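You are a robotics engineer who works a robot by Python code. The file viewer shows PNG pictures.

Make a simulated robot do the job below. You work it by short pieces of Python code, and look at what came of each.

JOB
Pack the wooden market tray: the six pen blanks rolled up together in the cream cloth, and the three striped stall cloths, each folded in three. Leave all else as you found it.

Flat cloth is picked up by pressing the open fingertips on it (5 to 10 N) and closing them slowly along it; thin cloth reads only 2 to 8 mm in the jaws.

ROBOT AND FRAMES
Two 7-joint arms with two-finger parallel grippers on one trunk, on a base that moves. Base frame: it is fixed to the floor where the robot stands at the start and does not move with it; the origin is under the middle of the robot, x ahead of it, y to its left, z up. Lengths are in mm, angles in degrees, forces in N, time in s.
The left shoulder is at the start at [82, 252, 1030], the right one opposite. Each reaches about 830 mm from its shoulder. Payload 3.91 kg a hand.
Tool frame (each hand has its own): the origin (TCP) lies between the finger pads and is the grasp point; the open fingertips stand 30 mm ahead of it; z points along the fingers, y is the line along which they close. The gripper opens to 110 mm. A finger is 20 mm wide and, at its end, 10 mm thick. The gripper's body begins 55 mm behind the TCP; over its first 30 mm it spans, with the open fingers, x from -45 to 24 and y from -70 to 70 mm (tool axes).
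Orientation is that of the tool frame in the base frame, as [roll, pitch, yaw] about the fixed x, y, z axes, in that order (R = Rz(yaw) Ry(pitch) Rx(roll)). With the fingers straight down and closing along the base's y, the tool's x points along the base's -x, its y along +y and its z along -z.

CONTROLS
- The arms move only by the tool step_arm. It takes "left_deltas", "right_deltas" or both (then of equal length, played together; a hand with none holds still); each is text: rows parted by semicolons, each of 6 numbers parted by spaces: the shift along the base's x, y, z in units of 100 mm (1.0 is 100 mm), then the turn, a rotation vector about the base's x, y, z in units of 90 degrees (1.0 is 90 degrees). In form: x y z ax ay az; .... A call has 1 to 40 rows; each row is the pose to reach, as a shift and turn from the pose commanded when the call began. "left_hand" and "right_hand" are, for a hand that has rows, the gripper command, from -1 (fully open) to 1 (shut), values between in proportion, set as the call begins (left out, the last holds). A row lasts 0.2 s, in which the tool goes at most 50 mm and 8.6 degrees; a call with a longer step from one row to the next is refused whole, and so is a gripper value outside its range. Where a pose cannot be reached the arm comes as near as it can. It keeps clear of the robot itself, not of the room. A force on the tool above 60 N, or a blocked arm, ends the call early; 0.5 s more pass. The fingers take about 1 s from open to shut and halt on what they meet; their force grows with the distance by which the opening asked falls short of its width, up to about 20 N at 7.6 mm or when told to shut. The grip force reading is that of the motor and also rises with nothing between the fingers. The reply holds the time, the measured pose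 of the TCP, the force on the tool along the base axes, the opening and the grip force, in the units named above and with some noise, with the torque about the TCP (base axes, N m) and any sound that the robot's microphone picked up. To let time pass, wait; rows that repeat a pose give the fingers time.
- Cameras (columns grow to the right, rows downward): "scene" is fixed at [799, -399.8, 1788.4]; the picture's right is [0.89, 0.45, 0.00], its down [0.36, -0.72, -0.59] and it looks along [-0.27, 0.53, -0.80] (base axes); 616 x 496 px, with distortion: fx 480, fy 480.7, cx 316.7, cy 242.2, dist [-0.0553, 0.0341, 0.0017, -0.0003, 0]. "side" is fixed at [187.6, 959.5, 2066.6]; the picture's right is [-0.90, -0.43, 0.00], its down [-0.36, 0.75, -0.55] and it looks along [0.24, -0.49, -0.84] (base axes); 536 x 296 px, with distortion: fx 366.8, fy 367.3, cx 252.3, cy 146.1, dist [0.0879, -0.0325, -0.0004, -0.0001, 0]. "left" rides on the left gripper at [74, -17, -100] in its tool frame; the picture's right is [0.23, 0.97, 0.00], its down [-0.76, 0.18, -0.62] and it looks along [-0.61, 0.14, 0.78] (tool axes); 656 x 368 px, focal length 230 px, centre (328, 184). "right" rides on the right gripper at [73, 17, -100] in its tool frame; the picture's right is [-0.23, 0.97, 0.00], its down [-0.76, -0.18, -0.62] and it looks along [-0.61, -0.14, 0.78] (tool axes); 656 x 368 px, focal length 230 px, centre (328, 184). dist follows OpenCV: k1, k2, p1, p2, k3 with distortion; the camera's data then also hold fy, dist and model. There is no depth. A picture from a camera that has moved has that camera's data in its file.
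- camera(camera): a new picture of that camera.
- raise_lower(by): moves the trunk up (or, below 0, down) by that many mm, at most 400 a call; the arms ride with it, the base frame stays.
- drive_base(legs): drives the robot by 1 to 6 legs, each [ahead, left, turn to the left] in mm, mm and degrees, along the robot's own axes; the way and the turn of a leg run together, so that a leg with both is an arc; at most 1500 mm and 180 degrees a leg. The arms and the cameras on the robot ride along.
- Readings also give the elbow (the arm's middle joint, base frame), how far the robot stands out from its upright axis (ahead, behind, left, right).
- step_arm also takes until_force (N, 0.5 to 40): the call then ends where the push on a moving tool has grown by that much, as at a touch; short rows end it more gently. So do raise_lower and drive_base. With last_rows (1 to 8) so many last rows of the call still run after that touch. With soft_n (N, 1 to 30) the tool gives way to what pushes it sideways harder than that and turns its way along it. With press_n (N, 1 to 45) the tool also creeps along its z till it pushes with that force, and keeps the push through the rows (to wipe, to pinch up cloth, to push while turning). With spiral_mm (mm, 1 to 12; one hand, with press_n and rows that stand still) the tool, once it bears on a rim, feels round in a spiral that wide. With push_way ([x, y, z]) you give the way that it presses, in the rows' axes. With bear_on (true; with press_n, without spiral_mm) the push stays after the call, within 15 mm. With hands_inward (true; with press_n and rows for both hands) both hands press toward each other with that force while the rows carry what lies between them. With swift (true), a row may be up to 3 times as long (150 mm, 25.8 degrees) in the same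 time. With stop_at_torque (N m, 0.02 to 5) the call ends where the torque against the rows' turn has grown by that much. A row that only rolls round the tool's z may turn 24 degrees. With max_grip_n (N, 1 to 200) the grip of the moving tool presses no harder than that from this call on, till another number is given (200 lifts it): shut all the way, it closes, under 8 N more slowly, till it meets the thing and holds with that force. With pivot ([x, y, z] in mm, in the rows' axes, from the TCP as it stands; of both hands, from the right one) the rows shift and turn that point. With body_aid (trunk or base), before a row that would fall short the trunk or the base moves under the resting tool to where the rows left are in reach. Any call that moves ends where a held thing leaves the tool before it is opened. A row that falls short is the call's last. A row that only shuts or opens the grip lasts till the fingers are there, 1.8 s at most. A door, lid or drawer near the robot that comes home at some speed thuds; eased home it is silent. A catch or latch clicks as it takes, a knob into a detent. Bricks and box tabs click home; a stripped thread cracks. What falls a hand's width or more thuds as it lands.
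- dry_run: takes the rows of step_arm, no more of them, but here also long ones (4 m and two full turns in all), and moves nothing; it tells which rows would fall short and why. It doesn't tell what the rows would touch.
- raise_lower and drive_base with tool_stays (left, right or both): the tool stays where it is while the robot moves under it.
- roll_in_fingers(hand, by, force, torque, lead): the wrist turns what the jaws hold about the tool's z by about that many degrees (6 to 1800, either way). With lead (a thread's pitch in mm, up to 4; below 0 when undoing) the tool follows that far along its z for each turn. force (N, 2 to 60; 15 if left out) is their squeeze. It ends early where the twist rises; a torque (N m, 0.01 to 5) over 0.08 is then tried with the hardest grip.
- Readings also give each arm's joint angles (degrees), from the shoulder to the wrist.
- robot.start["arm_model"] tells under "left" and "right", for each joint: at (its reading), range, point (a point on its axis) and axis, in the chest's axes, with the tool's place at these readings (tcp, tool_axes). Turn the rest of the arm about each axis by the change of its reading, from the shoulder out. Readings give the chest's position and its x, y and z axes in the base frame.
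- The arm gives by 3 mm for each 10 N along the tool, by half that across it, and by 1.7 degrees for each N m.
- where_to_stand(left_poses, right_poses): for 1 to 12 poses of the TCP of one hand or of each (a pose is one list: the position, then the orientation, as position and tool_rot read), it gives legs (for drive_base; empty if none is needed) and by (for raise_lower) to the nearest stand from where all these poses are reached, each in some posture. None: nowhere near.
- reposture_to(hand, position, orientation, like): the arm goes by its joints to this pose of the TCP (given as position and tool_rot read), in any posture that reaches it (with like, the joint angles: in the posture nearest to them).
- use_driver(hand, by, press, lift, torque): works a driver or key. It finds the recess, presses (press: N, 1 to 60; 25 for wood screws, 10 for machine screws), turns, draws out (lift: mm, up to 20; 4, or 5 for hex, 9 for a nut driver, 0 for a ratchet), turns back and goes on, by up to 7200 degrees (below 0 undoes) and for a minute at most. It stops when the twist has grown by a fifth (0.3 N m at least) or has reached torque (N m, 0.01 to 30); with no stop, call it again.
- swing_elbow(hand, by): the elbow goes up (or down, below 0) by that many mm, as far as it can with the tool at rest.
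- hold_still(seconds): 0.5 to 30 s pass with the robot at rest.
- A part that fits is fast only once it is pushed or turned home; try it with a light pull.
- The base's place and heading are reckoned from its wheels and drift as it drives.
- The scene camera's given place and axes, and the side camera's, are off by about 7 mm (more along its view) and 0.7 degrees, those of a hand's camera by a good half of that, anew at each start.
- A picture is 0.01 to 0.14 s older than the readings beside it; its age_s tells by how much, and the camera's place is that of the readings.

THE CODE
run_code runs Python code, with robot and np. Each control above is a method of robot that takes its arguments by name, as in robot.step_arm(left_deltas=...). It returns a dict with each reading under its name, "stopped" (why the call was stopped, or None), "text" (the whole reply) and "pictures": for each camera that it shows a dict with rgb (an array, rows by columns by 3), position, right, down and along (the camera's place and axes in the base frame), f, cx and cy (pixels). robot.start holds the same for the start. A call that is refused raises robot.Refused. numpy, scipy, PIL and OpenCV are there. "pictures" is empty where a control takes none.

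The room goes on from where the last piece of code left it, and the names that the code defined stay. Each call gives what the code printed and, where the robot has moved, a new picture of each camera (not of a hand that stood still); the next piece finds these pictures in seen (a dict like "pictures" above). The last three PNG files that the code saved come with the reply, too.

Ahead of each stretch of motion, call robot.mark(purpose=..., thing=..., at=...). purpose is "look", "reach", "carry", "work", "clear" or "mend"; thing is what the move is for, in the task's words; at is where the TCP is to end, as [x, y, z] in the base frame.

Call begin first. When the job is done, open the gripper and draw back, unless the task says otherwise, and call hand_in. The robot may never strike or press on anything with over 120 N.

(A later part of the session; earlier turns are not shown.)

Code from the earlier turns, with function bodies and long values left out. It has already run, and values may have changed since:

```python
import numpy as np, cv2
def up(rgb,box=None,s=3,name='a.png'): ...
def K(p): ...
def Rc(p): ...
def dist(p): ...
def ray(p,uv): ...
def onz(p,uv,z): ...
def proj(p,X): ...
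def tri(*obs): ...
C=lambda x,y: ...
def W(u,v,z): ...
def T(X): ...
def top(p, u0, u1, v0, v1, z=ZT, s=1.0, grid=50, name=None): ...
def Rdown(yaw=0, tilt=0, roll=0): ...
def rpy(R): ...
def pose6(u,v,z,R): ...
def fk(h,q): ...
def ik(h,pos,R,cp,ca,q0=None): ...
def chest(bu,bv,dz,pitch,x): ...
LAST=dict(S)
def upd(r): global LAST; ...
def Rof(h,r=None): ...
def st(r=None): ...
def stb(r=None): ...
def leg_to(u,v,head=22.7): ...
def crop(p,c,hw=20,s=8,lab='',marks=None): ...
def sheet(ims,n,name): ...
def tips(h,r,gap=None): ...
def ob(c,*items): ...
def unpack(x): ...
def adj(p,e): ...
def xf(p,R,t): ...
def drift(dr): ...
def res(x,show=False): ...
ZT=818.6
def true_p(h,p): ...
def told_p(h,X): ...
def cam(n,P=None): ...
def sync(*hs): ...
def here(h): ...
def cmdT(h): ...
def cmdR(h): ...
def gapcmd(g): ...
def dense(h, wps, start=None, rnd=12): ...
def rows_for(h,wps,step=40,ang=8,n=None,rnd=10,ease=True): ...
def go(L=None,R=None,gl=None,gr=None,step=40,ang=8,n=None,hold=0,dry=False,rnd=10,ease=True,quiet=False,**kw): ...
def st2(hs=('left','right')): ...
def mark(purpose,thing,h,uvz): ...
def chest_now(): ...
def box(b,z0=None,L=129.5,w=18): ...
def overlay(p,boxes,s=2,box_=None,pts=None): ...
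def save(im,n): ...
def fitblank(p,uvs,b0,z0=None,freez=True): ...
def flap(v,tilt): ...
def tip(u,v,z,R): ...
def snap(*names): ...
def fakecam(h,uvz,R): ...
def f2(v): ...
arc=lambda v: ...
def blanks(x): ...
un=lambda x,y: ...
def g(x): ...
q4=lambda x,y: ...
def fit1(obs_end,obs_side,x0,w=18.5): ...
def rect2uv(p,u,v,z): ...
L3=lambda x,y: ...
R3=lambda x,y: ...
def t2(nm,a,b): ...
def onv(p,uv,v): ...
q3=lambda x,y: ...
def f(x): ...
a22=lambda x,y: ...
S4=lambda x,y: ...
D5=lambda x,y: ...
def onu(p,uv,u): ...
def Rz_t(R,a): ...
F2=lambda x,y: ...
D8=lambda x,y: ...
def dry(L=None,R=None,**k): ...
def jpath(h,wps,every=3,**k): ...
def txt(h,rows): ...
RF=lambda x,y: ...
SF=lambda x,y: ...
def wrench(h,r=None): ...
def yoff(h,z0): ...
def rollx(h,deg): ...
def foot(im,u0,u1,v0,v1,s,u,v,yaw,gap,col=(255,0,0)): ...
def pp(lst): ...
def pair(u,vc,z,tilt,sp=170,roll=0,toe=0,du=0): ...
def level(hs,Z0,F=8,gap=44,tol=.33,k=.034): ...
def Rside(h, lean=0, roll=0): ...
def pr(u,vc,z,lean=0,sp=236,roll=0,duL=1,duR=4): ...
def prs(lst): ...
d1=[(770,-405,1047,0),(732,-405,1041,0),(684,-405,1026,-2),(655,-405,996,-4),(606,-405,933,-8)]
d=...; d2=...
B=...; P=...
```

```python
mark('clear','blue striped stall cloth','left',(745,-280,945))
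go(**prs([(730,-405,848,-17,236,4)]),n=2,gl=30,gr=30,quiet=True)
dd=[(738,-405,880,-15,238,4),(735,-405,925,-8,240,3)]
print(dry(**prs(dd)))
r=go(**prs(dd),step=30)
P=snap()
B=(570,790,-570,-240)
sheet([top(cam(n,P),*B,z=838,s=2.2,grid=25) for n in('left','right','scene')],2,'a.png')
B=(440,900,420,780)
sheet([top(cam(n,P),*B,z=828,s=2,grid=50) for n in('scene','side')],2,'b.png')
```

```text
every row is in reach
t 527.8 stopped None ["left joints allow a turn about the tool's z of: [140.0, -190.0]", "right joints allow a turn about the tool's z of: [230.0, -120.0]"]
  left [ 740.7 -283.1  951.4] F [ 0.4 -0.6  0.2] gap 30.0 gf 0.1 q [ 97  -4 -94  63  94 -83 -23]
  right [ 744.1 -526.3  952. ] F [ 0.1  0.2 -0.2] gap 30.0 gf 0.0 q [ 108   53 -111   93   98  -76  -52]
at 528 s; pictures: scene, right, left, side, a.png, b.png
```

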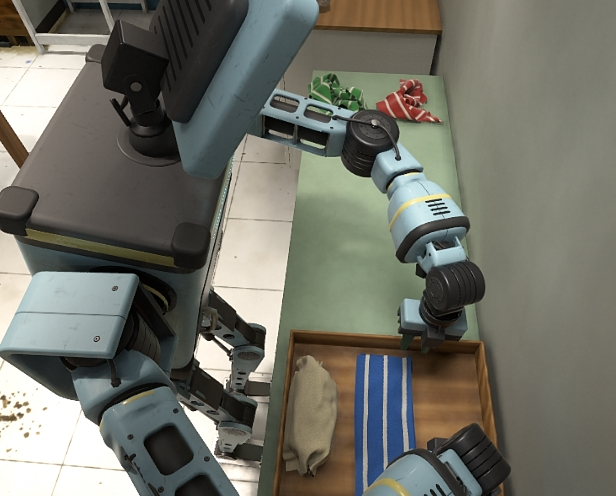

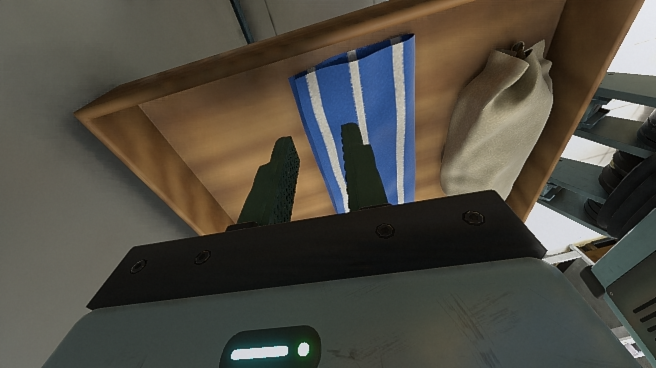

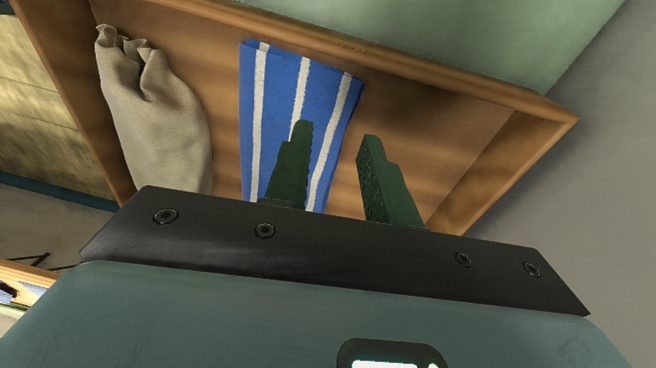

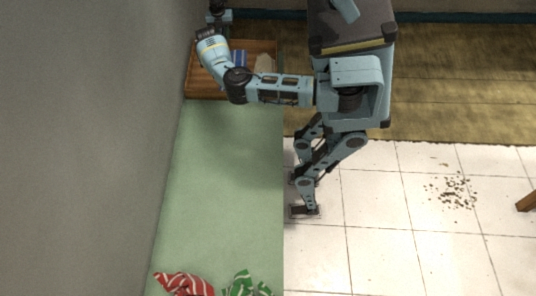

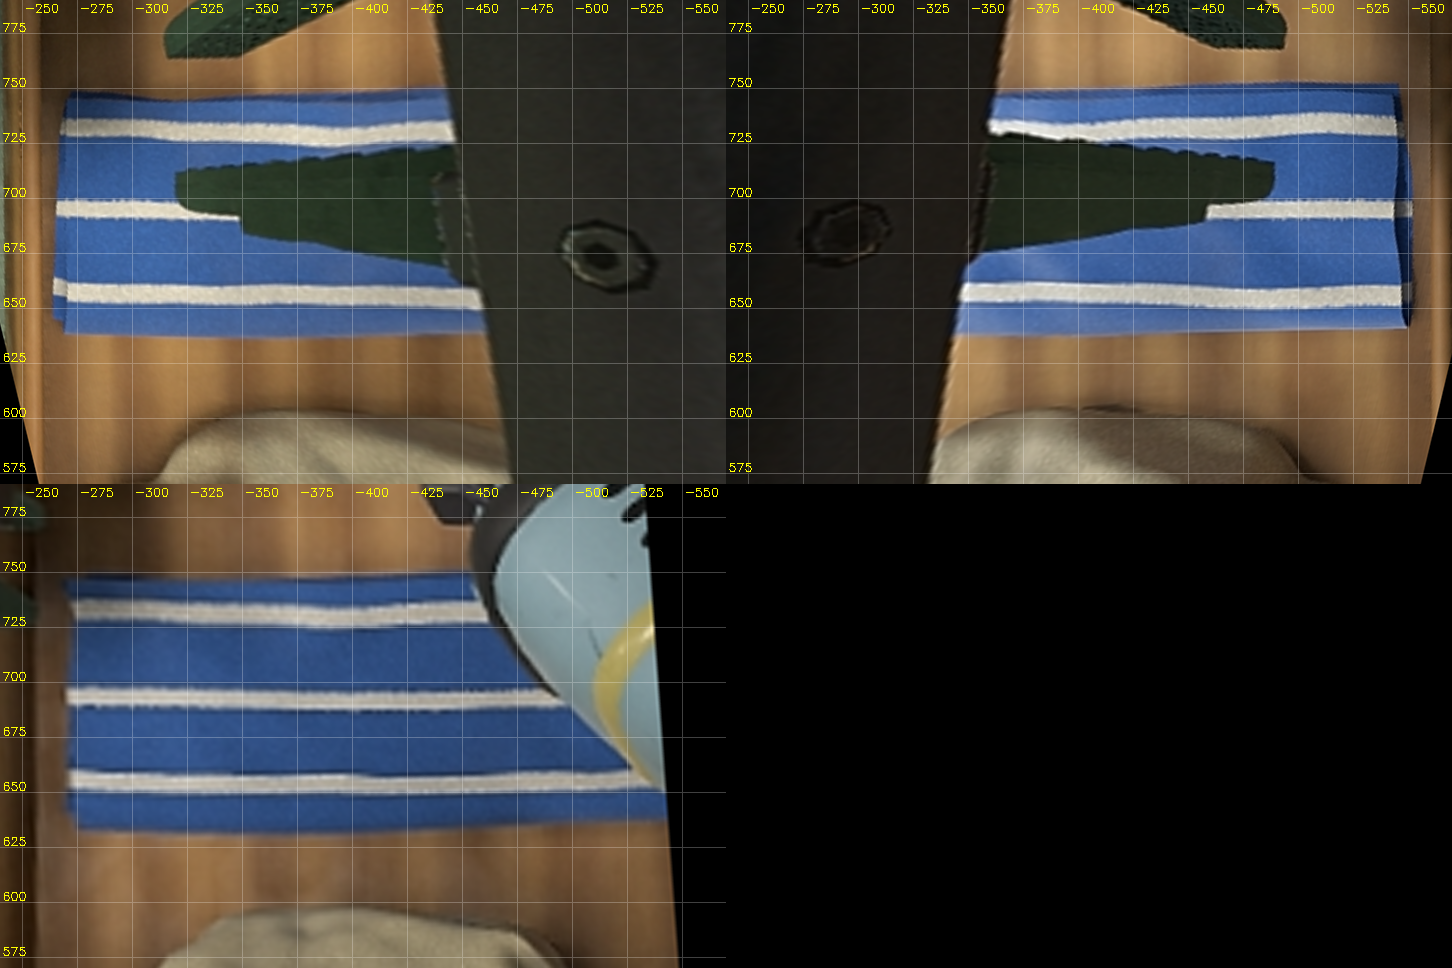

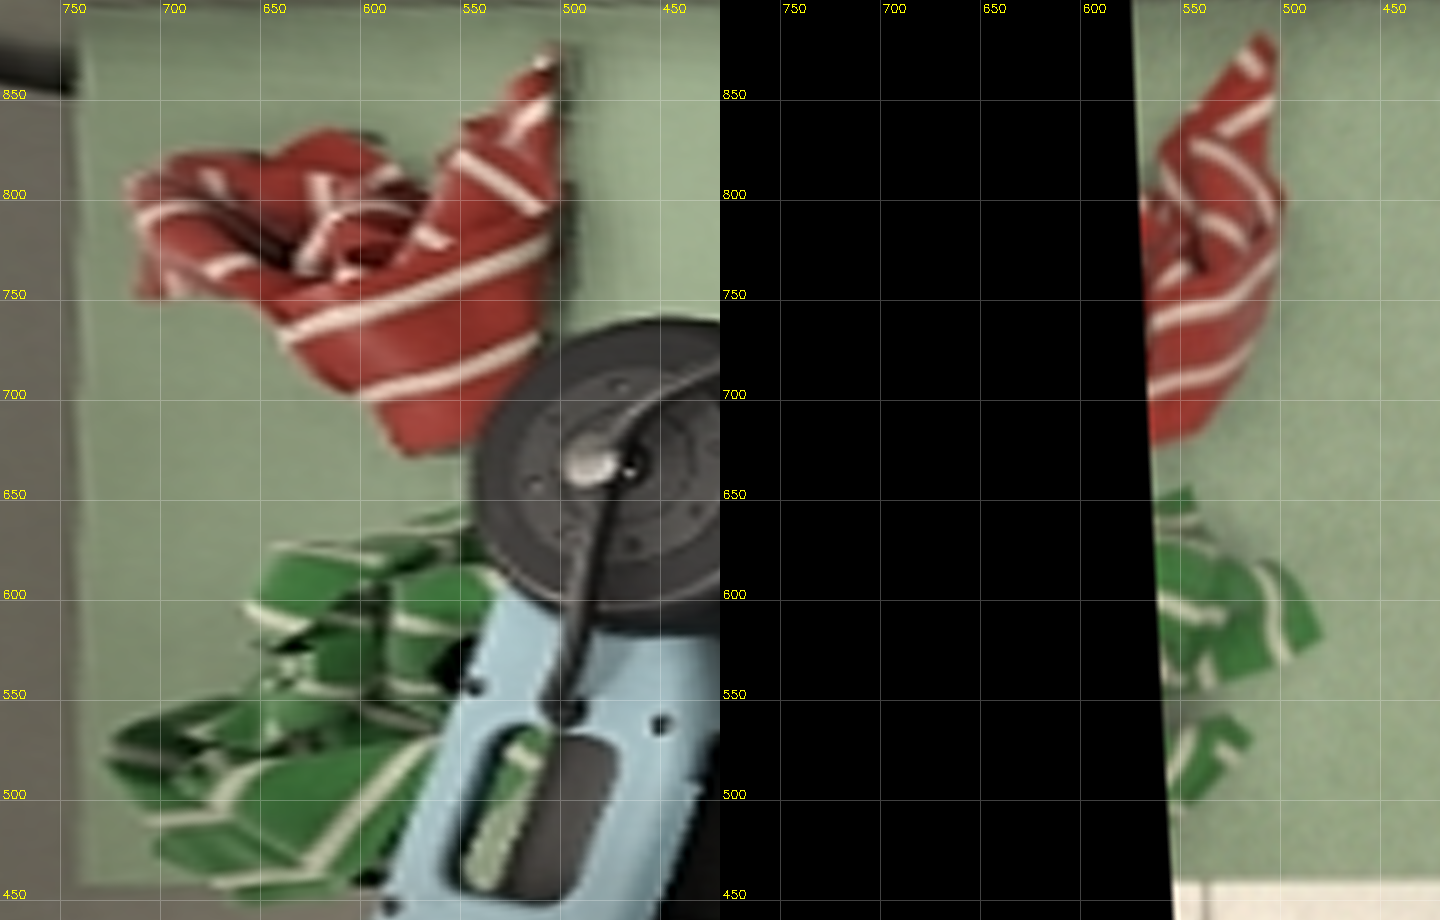

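```python
L=[tip(700,-150,985,Rdown(-65)),tip(600,200,1020,Rdown(10)),tip(570,500,1000,Rdown(70,0))]
d=dry(L=L);print(d)
if d.startswith('every'):
    mark('reach','green striped stall cloth','left',(570,500,1030))
    r=go(L=L,gl=40,step=45)
    P=snap()
    up(P['left']['rgb'],(80,0,600,230),3.4,'a.png')
    B=(440,900,420,780)
    sheet([top(cam(n,P),*B,z=828,s=2.2,grid=50) for n in('scene','left')],2,'b.png')
```

```text
every row is in reach
t 532.6 stopped None ["left joints allow a turn about the tool's z of: [220.0, -110.0]"]
  left [ 570.5  500.5 1027.2] F [ 0.7 -0.3  0.3] gap 40.1 gf 0.0 q [110  98 -95  81  90 -89  54]
at 533 s; pictures: scene, left, side, a.png, b.png
```

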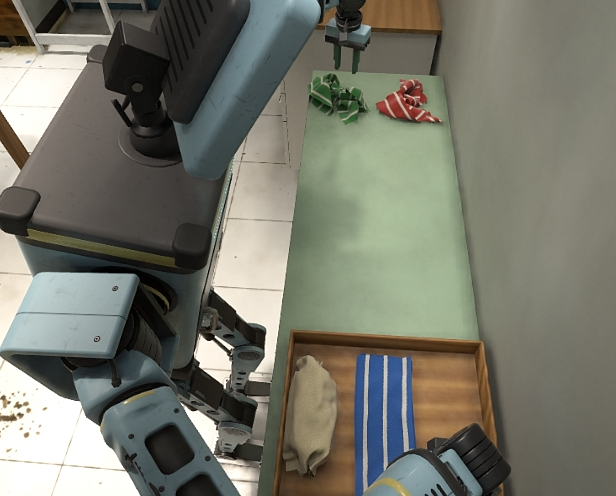

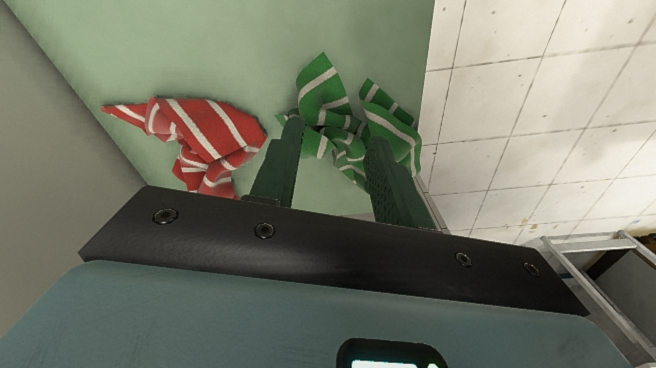

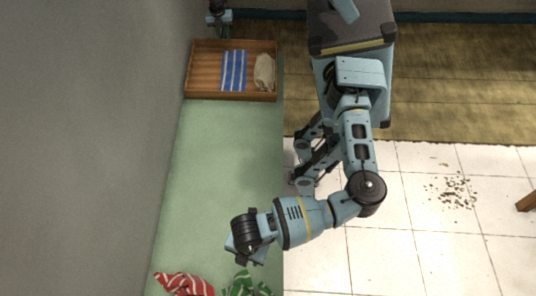

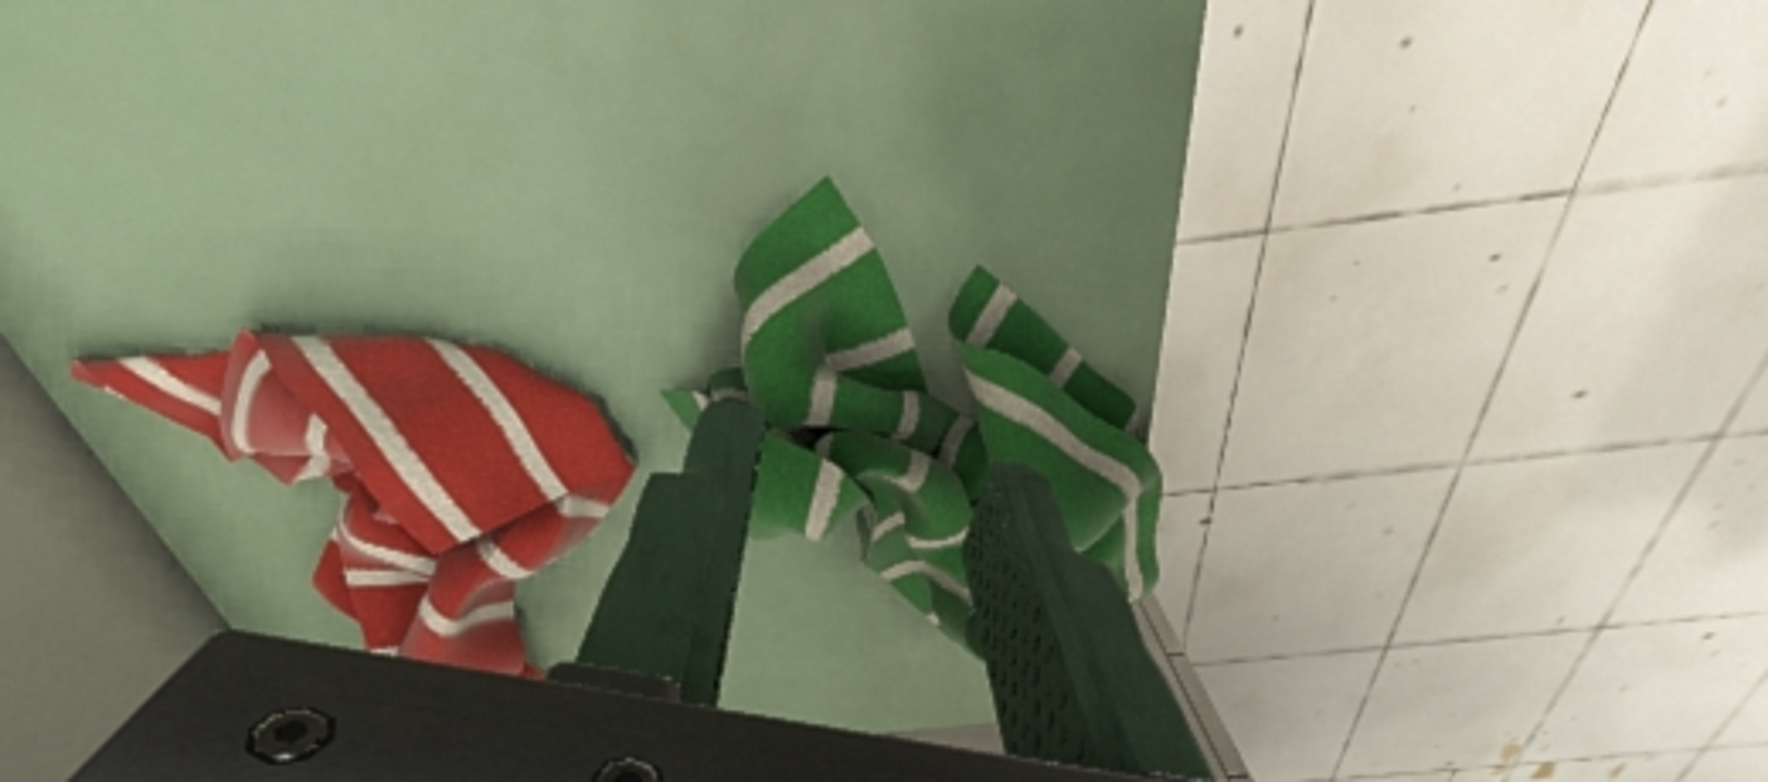

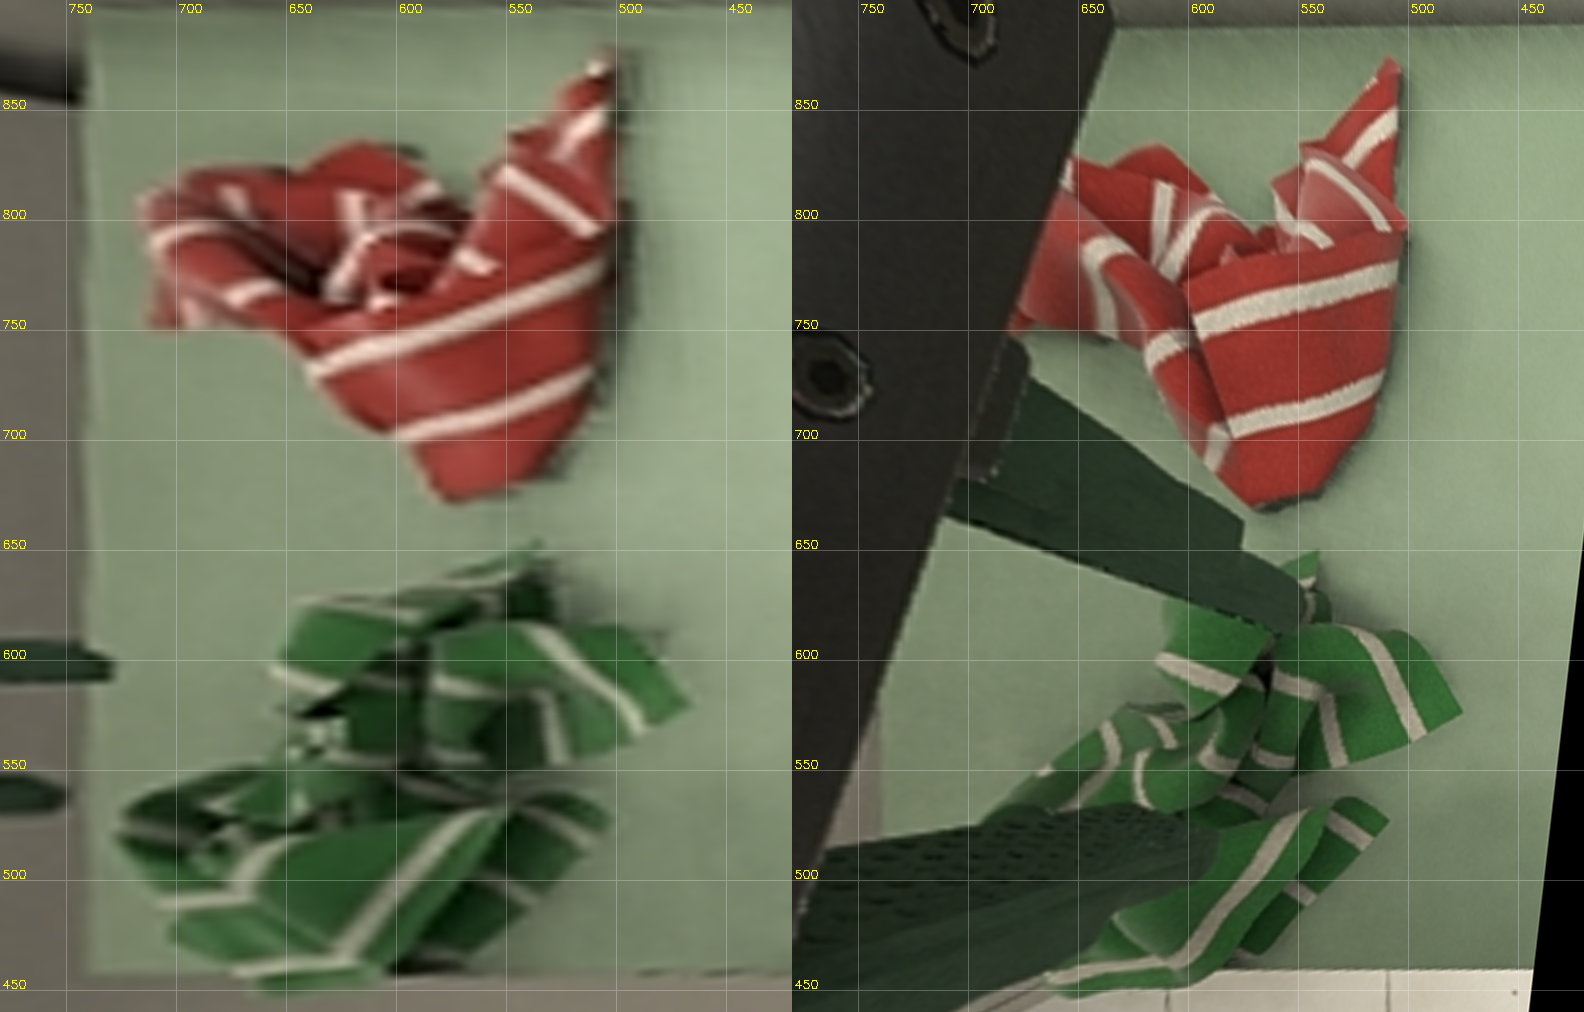

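```python
Rg=Rdown(112)
L=[tip(588,506,900,Rdown(108)),tip(589,507,868,Rg)]
d=dry(L=L);print(d)
mark('reach','green striped stall cloth','left',(589,507,852))
r=go(L=L,gl=36,step=35)
P=snap('left','scene')
B=(480,680,440,640)
a=foot(top(cam('left',P),*B,z=ZT+2,s=4,grid=25),*B,4,589,507,112,36)
b=foot(top(cam('scene',P),*B,z=ZT+2,s=4,grid=25),*B,4,589,507,112,36)
sheet([a,b],2,'a.png')
up(P['left']['rgb'],(130,20,530,230),4,'b.png')
```

```text
every row is in reach
t 534.3 stopped None ["left joints allow a turn about the tool's z of: [260.0, -80.0]"]
  left [589.  507.2 894.4] F [ 0.6 -0.5  0.2] gap 36.1 gf 0.0 q [  96   88 -107   71   99  -65   93]
at 534 s; pictures: scene, left, side, a.png, b.png
```

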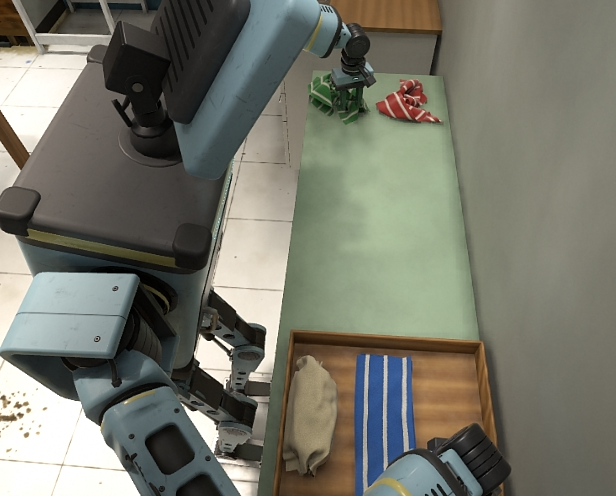

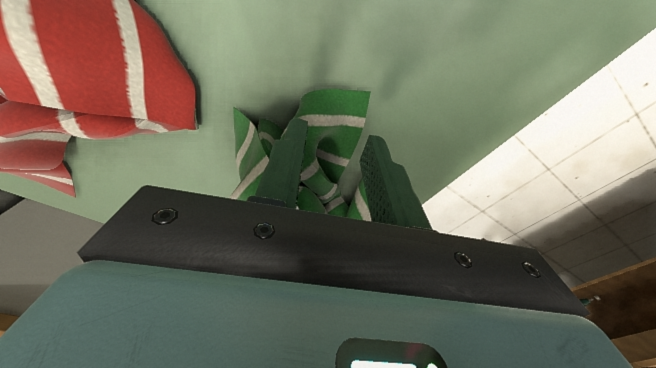

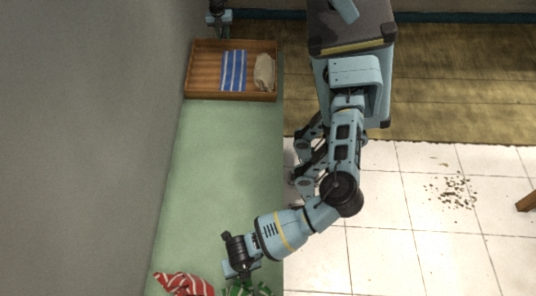

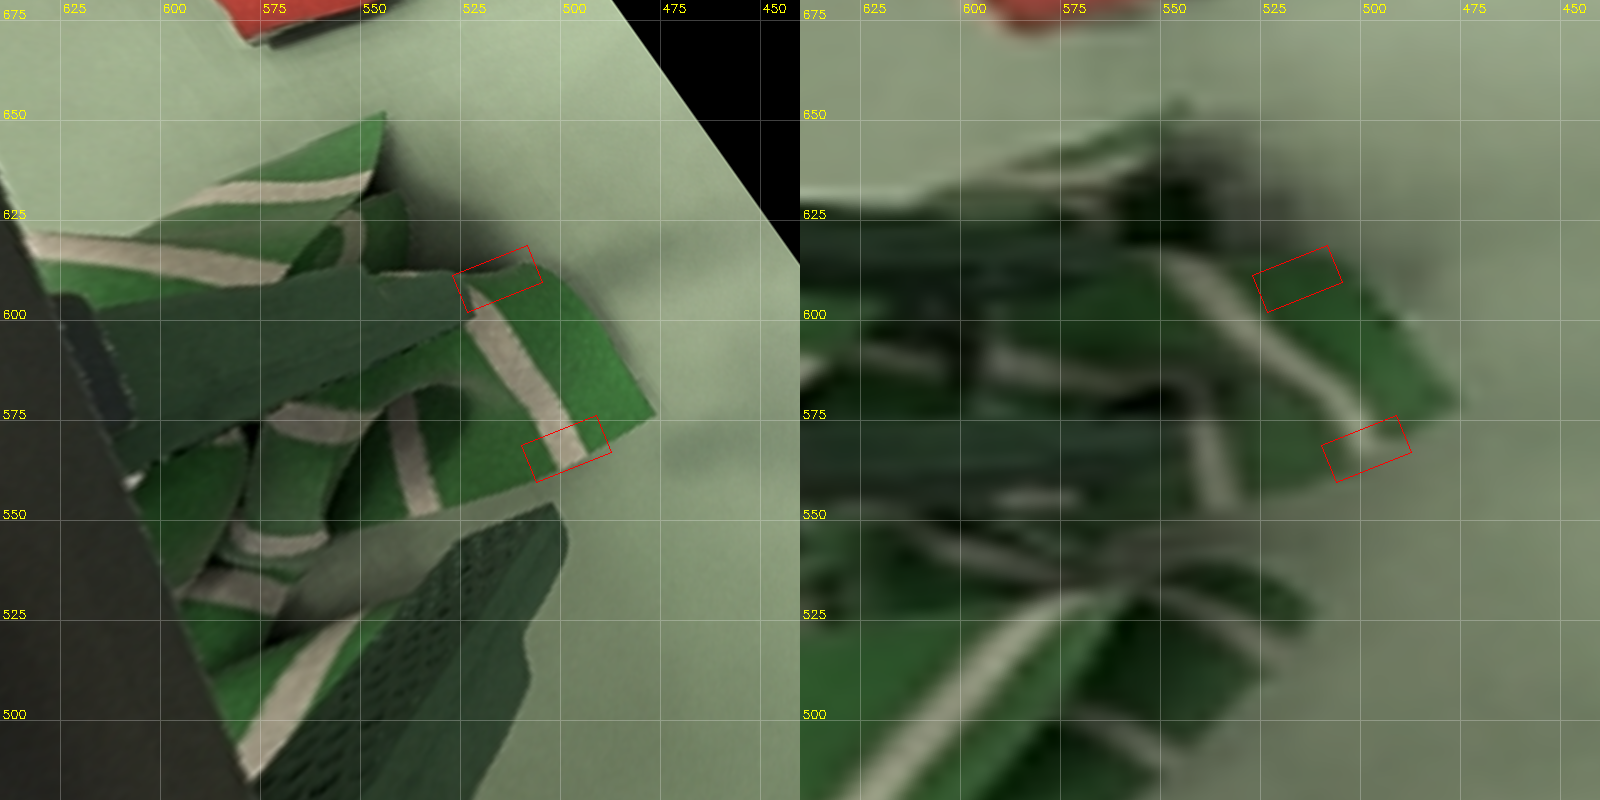

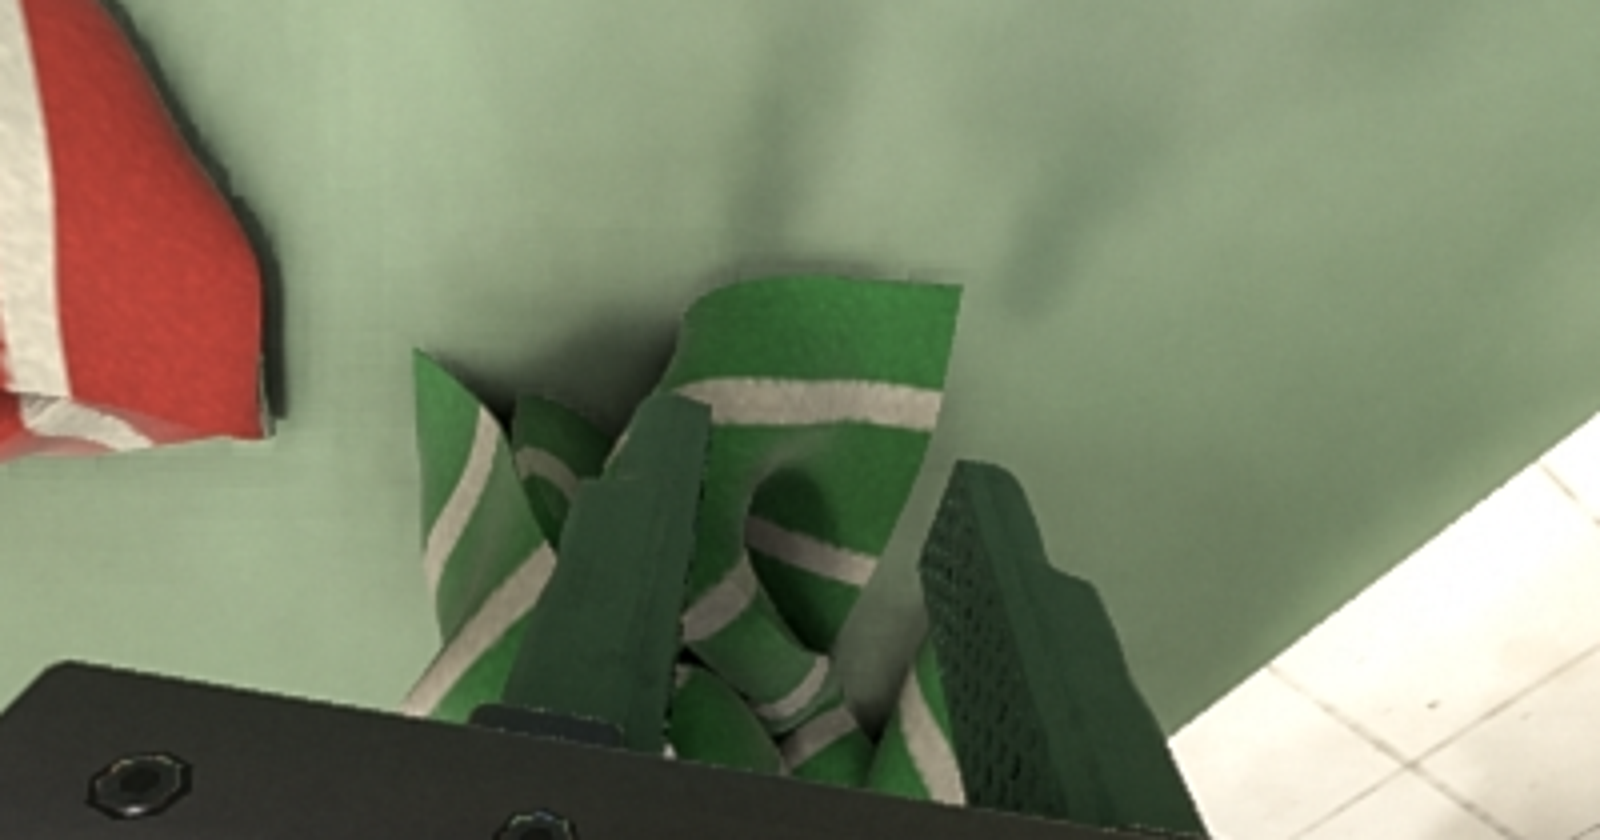

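```python
def pinch(hs,Z0,gap,F=8,lev=True):
    k=lambda x:{('L' if h=='left' else 'R'):x for h in hs}
    g=lambda x:{('gl' if h=='left' else 'gr'):x for h in hs}
    go(**k([]),n=3,press_n=F)
    if lev: level(hs,Z0,F,gap)
    go(**k([]),**g(9),n=3,press_n=F,quiet=True)
    print(' gaps',[LAST[h+'_finger_gap'] for h in hs],LAST['time_s'])
    return go(**k([]),**g(0),n=2)
Rg=Rdown(116)
Z0={'left':wrench('left')}
go(L=[tip(590,502,848,Rg),tip(590,501,825,Rg)],step=25,quiet=True)
r=pinch(('left',),Z0,36)
P=snap('left')
up(P['left']['rgb'],(180,20,480,220),4,'b.png')
```

```text
t 535.8 stopped None ["left joints allow a turn about the tool's z of: [260.0, -70.0]"]
  left [590.7 501.4 852. ] F [-0.5 -0.7  7.8] gap 36.1 gf 0.0 q [  90   84 -109   68  103  -57   96]
  left load offset -16.7 F [-0.3  1.  -7.6]
  after left -3.3
 gaps [8.4] 538.3
t 543.7 stopped None ["left joints allow a turn about the tool's z of: [260.0, -70.0]"]
  left [591.5 501.3 851.9] F [ 1.7 -0.1  8.9] gap 2.1 gf 10.6 q [  90   85 -109   68  102  -56   96]
at 544 s; pictures: scene, left, side, b.png
```

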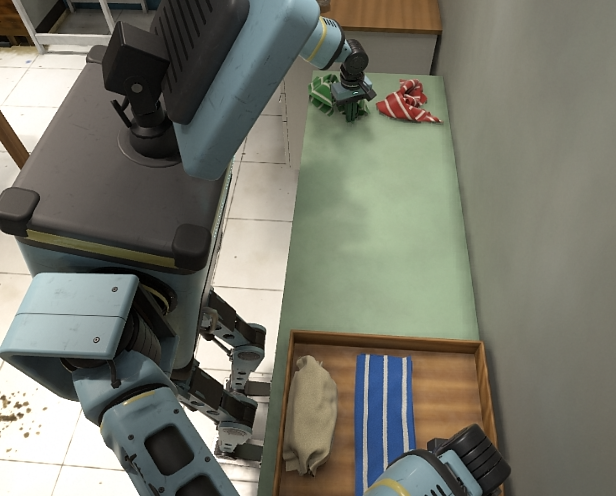

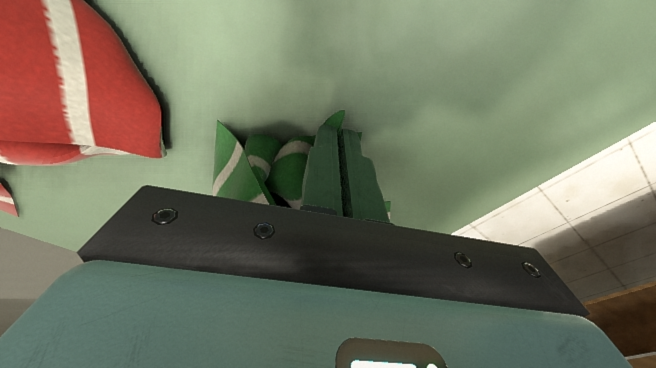

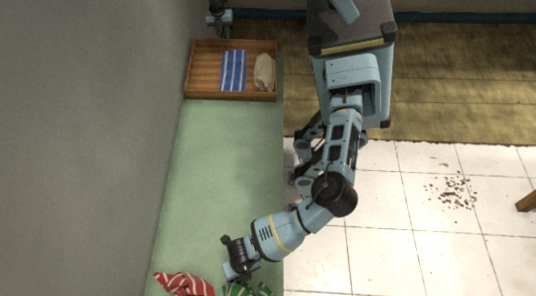

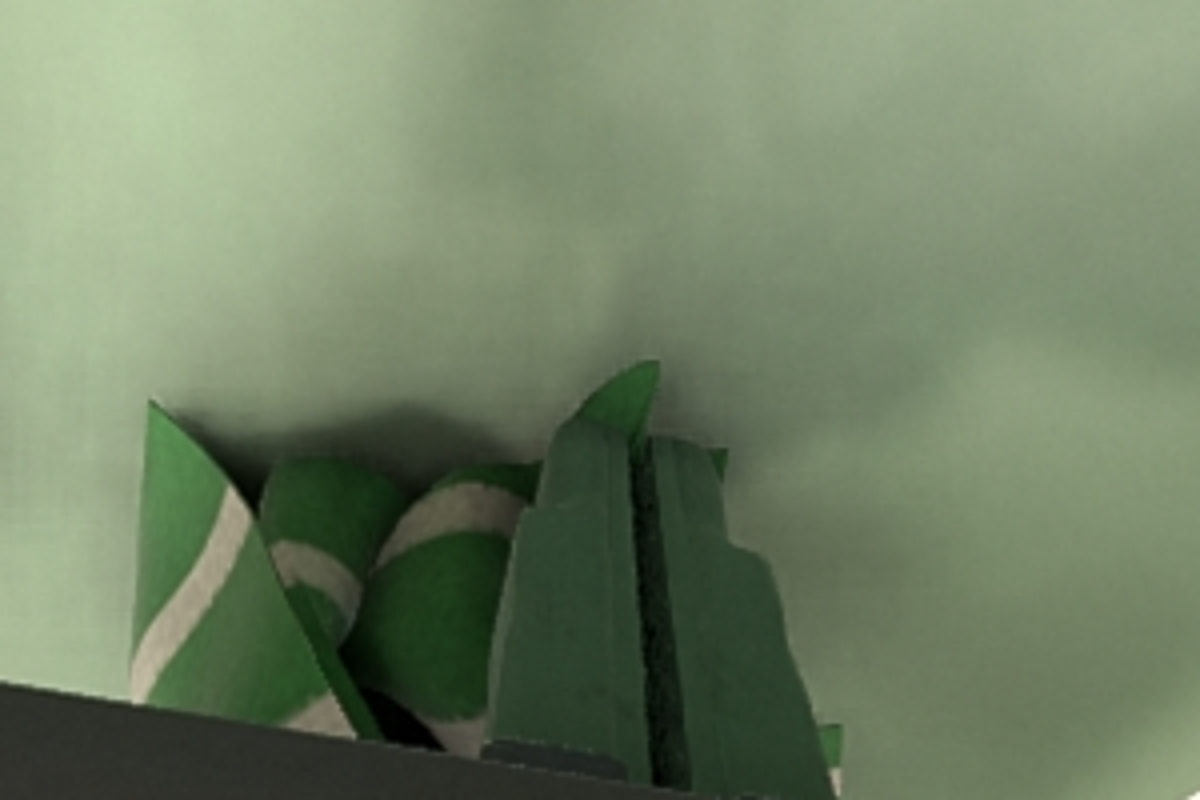

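```python
L=[tip(591,495,850,Rg),tip(600,380,930,Rdown(105,10)),tip(640,150,950,Rdown(90,15)),tip(670,-20,900,Rdown(80,15)),tip(680,-90,850,Rdown(75,15))]
d=dry(L=L);print(d)
if d.startswith('every'):
    mark('carry','green striped stall cloth','left',(678,-97,880))
    r=go(L=L,step=36)
    P=snap()
    B=(440,900,-200,480)
    sheet([top(cam(n,P),*B,z=828,s=1.35,grid=50) for n in('scene','side')],2,'a.png')
    up(P['left']['rgb'],(80,20,580,250),3,'b.png')
```

```text
every row is in reach
t 548.1 stopped None ["left joints allow a turn about the tool's z of: [330.0, -30.0]"]
  left [677.4 -98.5 875.3] F [0.2 0.1 0.2] gap 2.1 gf 10.3 q [  90   21 -101  102   67  -92  159]
at 548 s; pictures: scene, left, side, a.png, b.png
```

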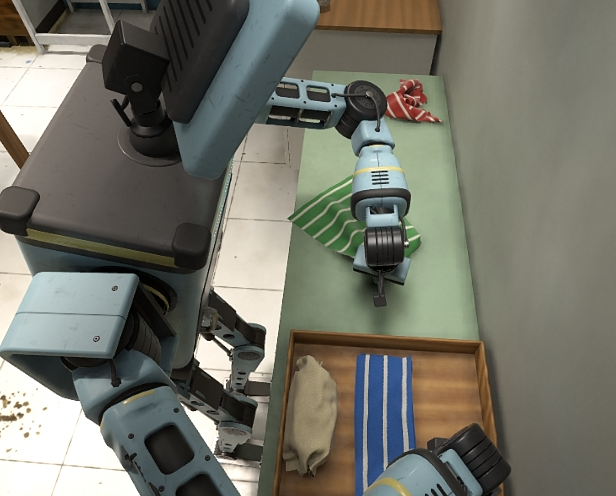

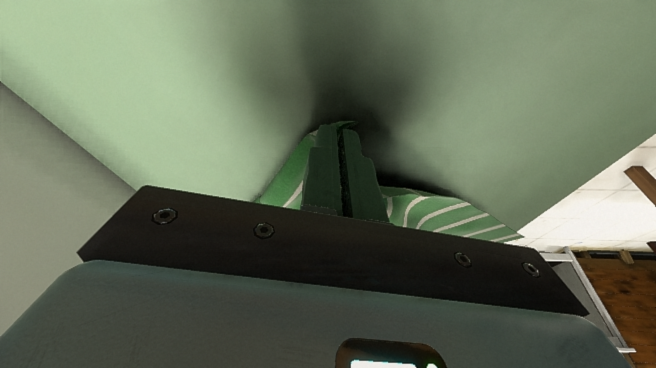

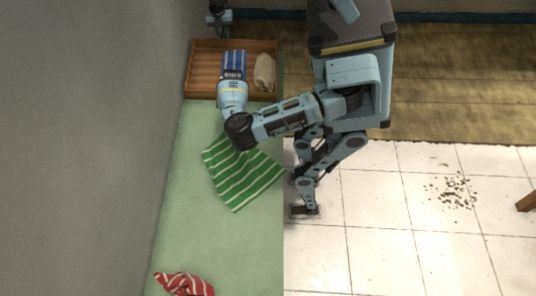

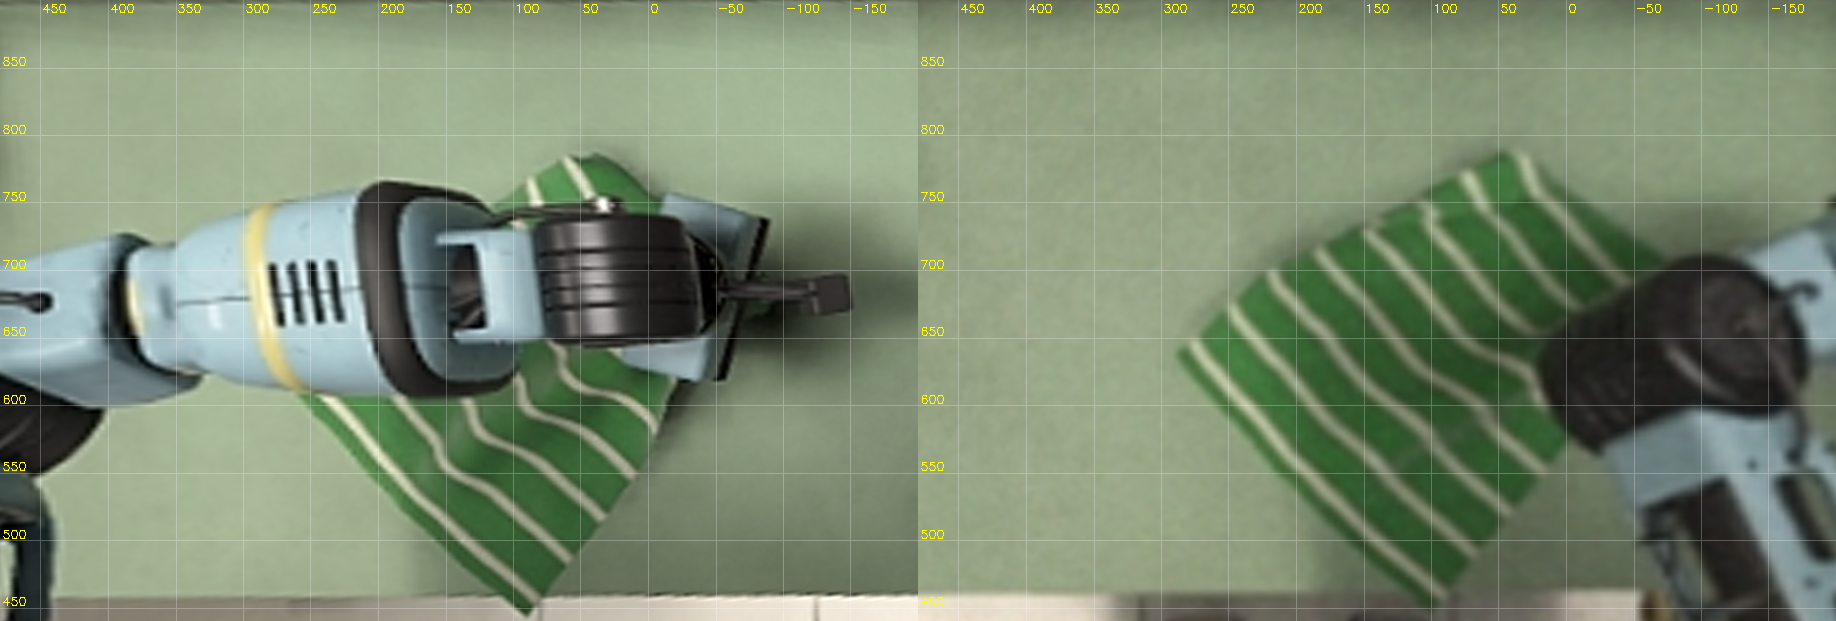

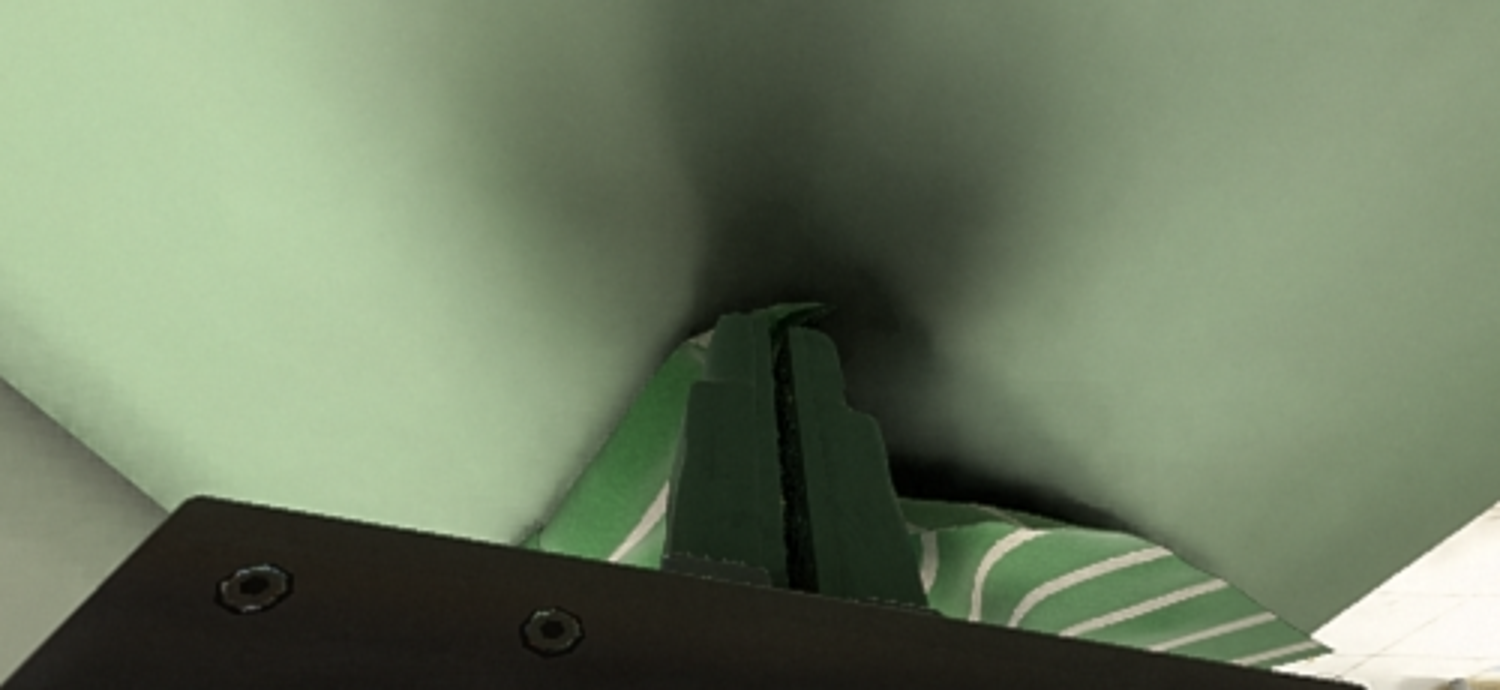

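```python
for tgt,yw in(((535,12),42),((600,-90),60),((580,-60),55)):
    Rr=[tip(700,-400,960,Rdown(80)),tip(tgt[0]+20,tgt[1]-100,900,Rdown(yw+5)),tip(*tgt,825,Rdown(yw))]
    L=[tip(690,-60,920,Rdown(60)),tip(720,150,930,Rdown(-60)),tip(tgt[0]+245*np.cos(np.radians(yw)),tgt[1]+245*np.sin(np.radians(yw)),825,Rdown(yw-180))]
    print(tgt,dry(L=L,R=Rr,ang=12,step=60))
```

```text
(535, 12) right hand would fall short: row 19, 20 (row 19: the arm would meet the robot's body; short by 19.0 mm and 1.0 degrees; no clear posture reaches the last pose from here; it does with the base 71.0 mm ahead and 71.0 to the left; it does with the tool turned by 
(600, -90) every row is in reach
(580, -60) every row is in reach
at 548 s; pictures: scene, side
```

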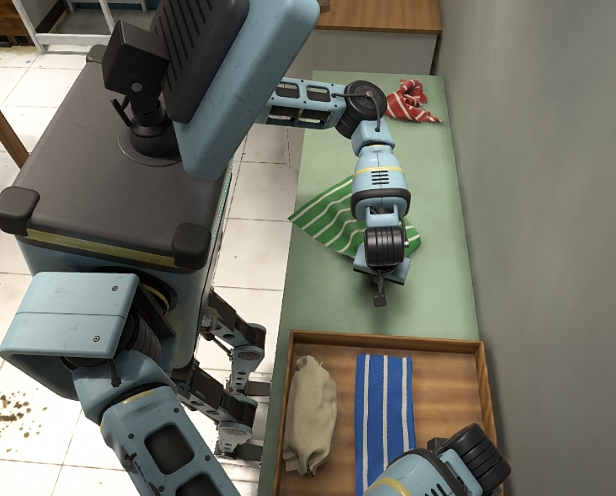

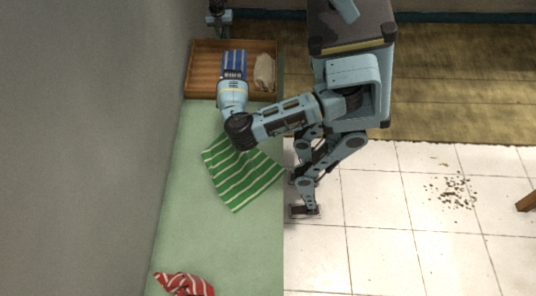

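```python
L=[tip(740,-150,848,Rdown(68,12)),tip(795,-195,836,Rdown(60,12))]
d=dry(L=L);print(d)
if d.startswith('every'):
    mark('carry','green striped stall cloth','left',(792,-200,865))
    r=go(L=L,step=32)
    P=snap()
    B=(440,900,-240,300)
    sheet([top(cam(n,P),*B,z=824,s=1.6,grid=50) for n in('scene','side')],2,'a.png')
```

```text
every row is in reach
t 550.0 stopped None ["left joints allow a turn about the tool's z of: [300.0, -50.0]"]
  left [ 790.5 -200.8  861.4] F [ 0.4 -0.3  0.3] gap 2.1 gf 10.4 q [  90   -1 -100   61   71  -82  126]
at 550 s; pictures: scene, left, side, a.png
```

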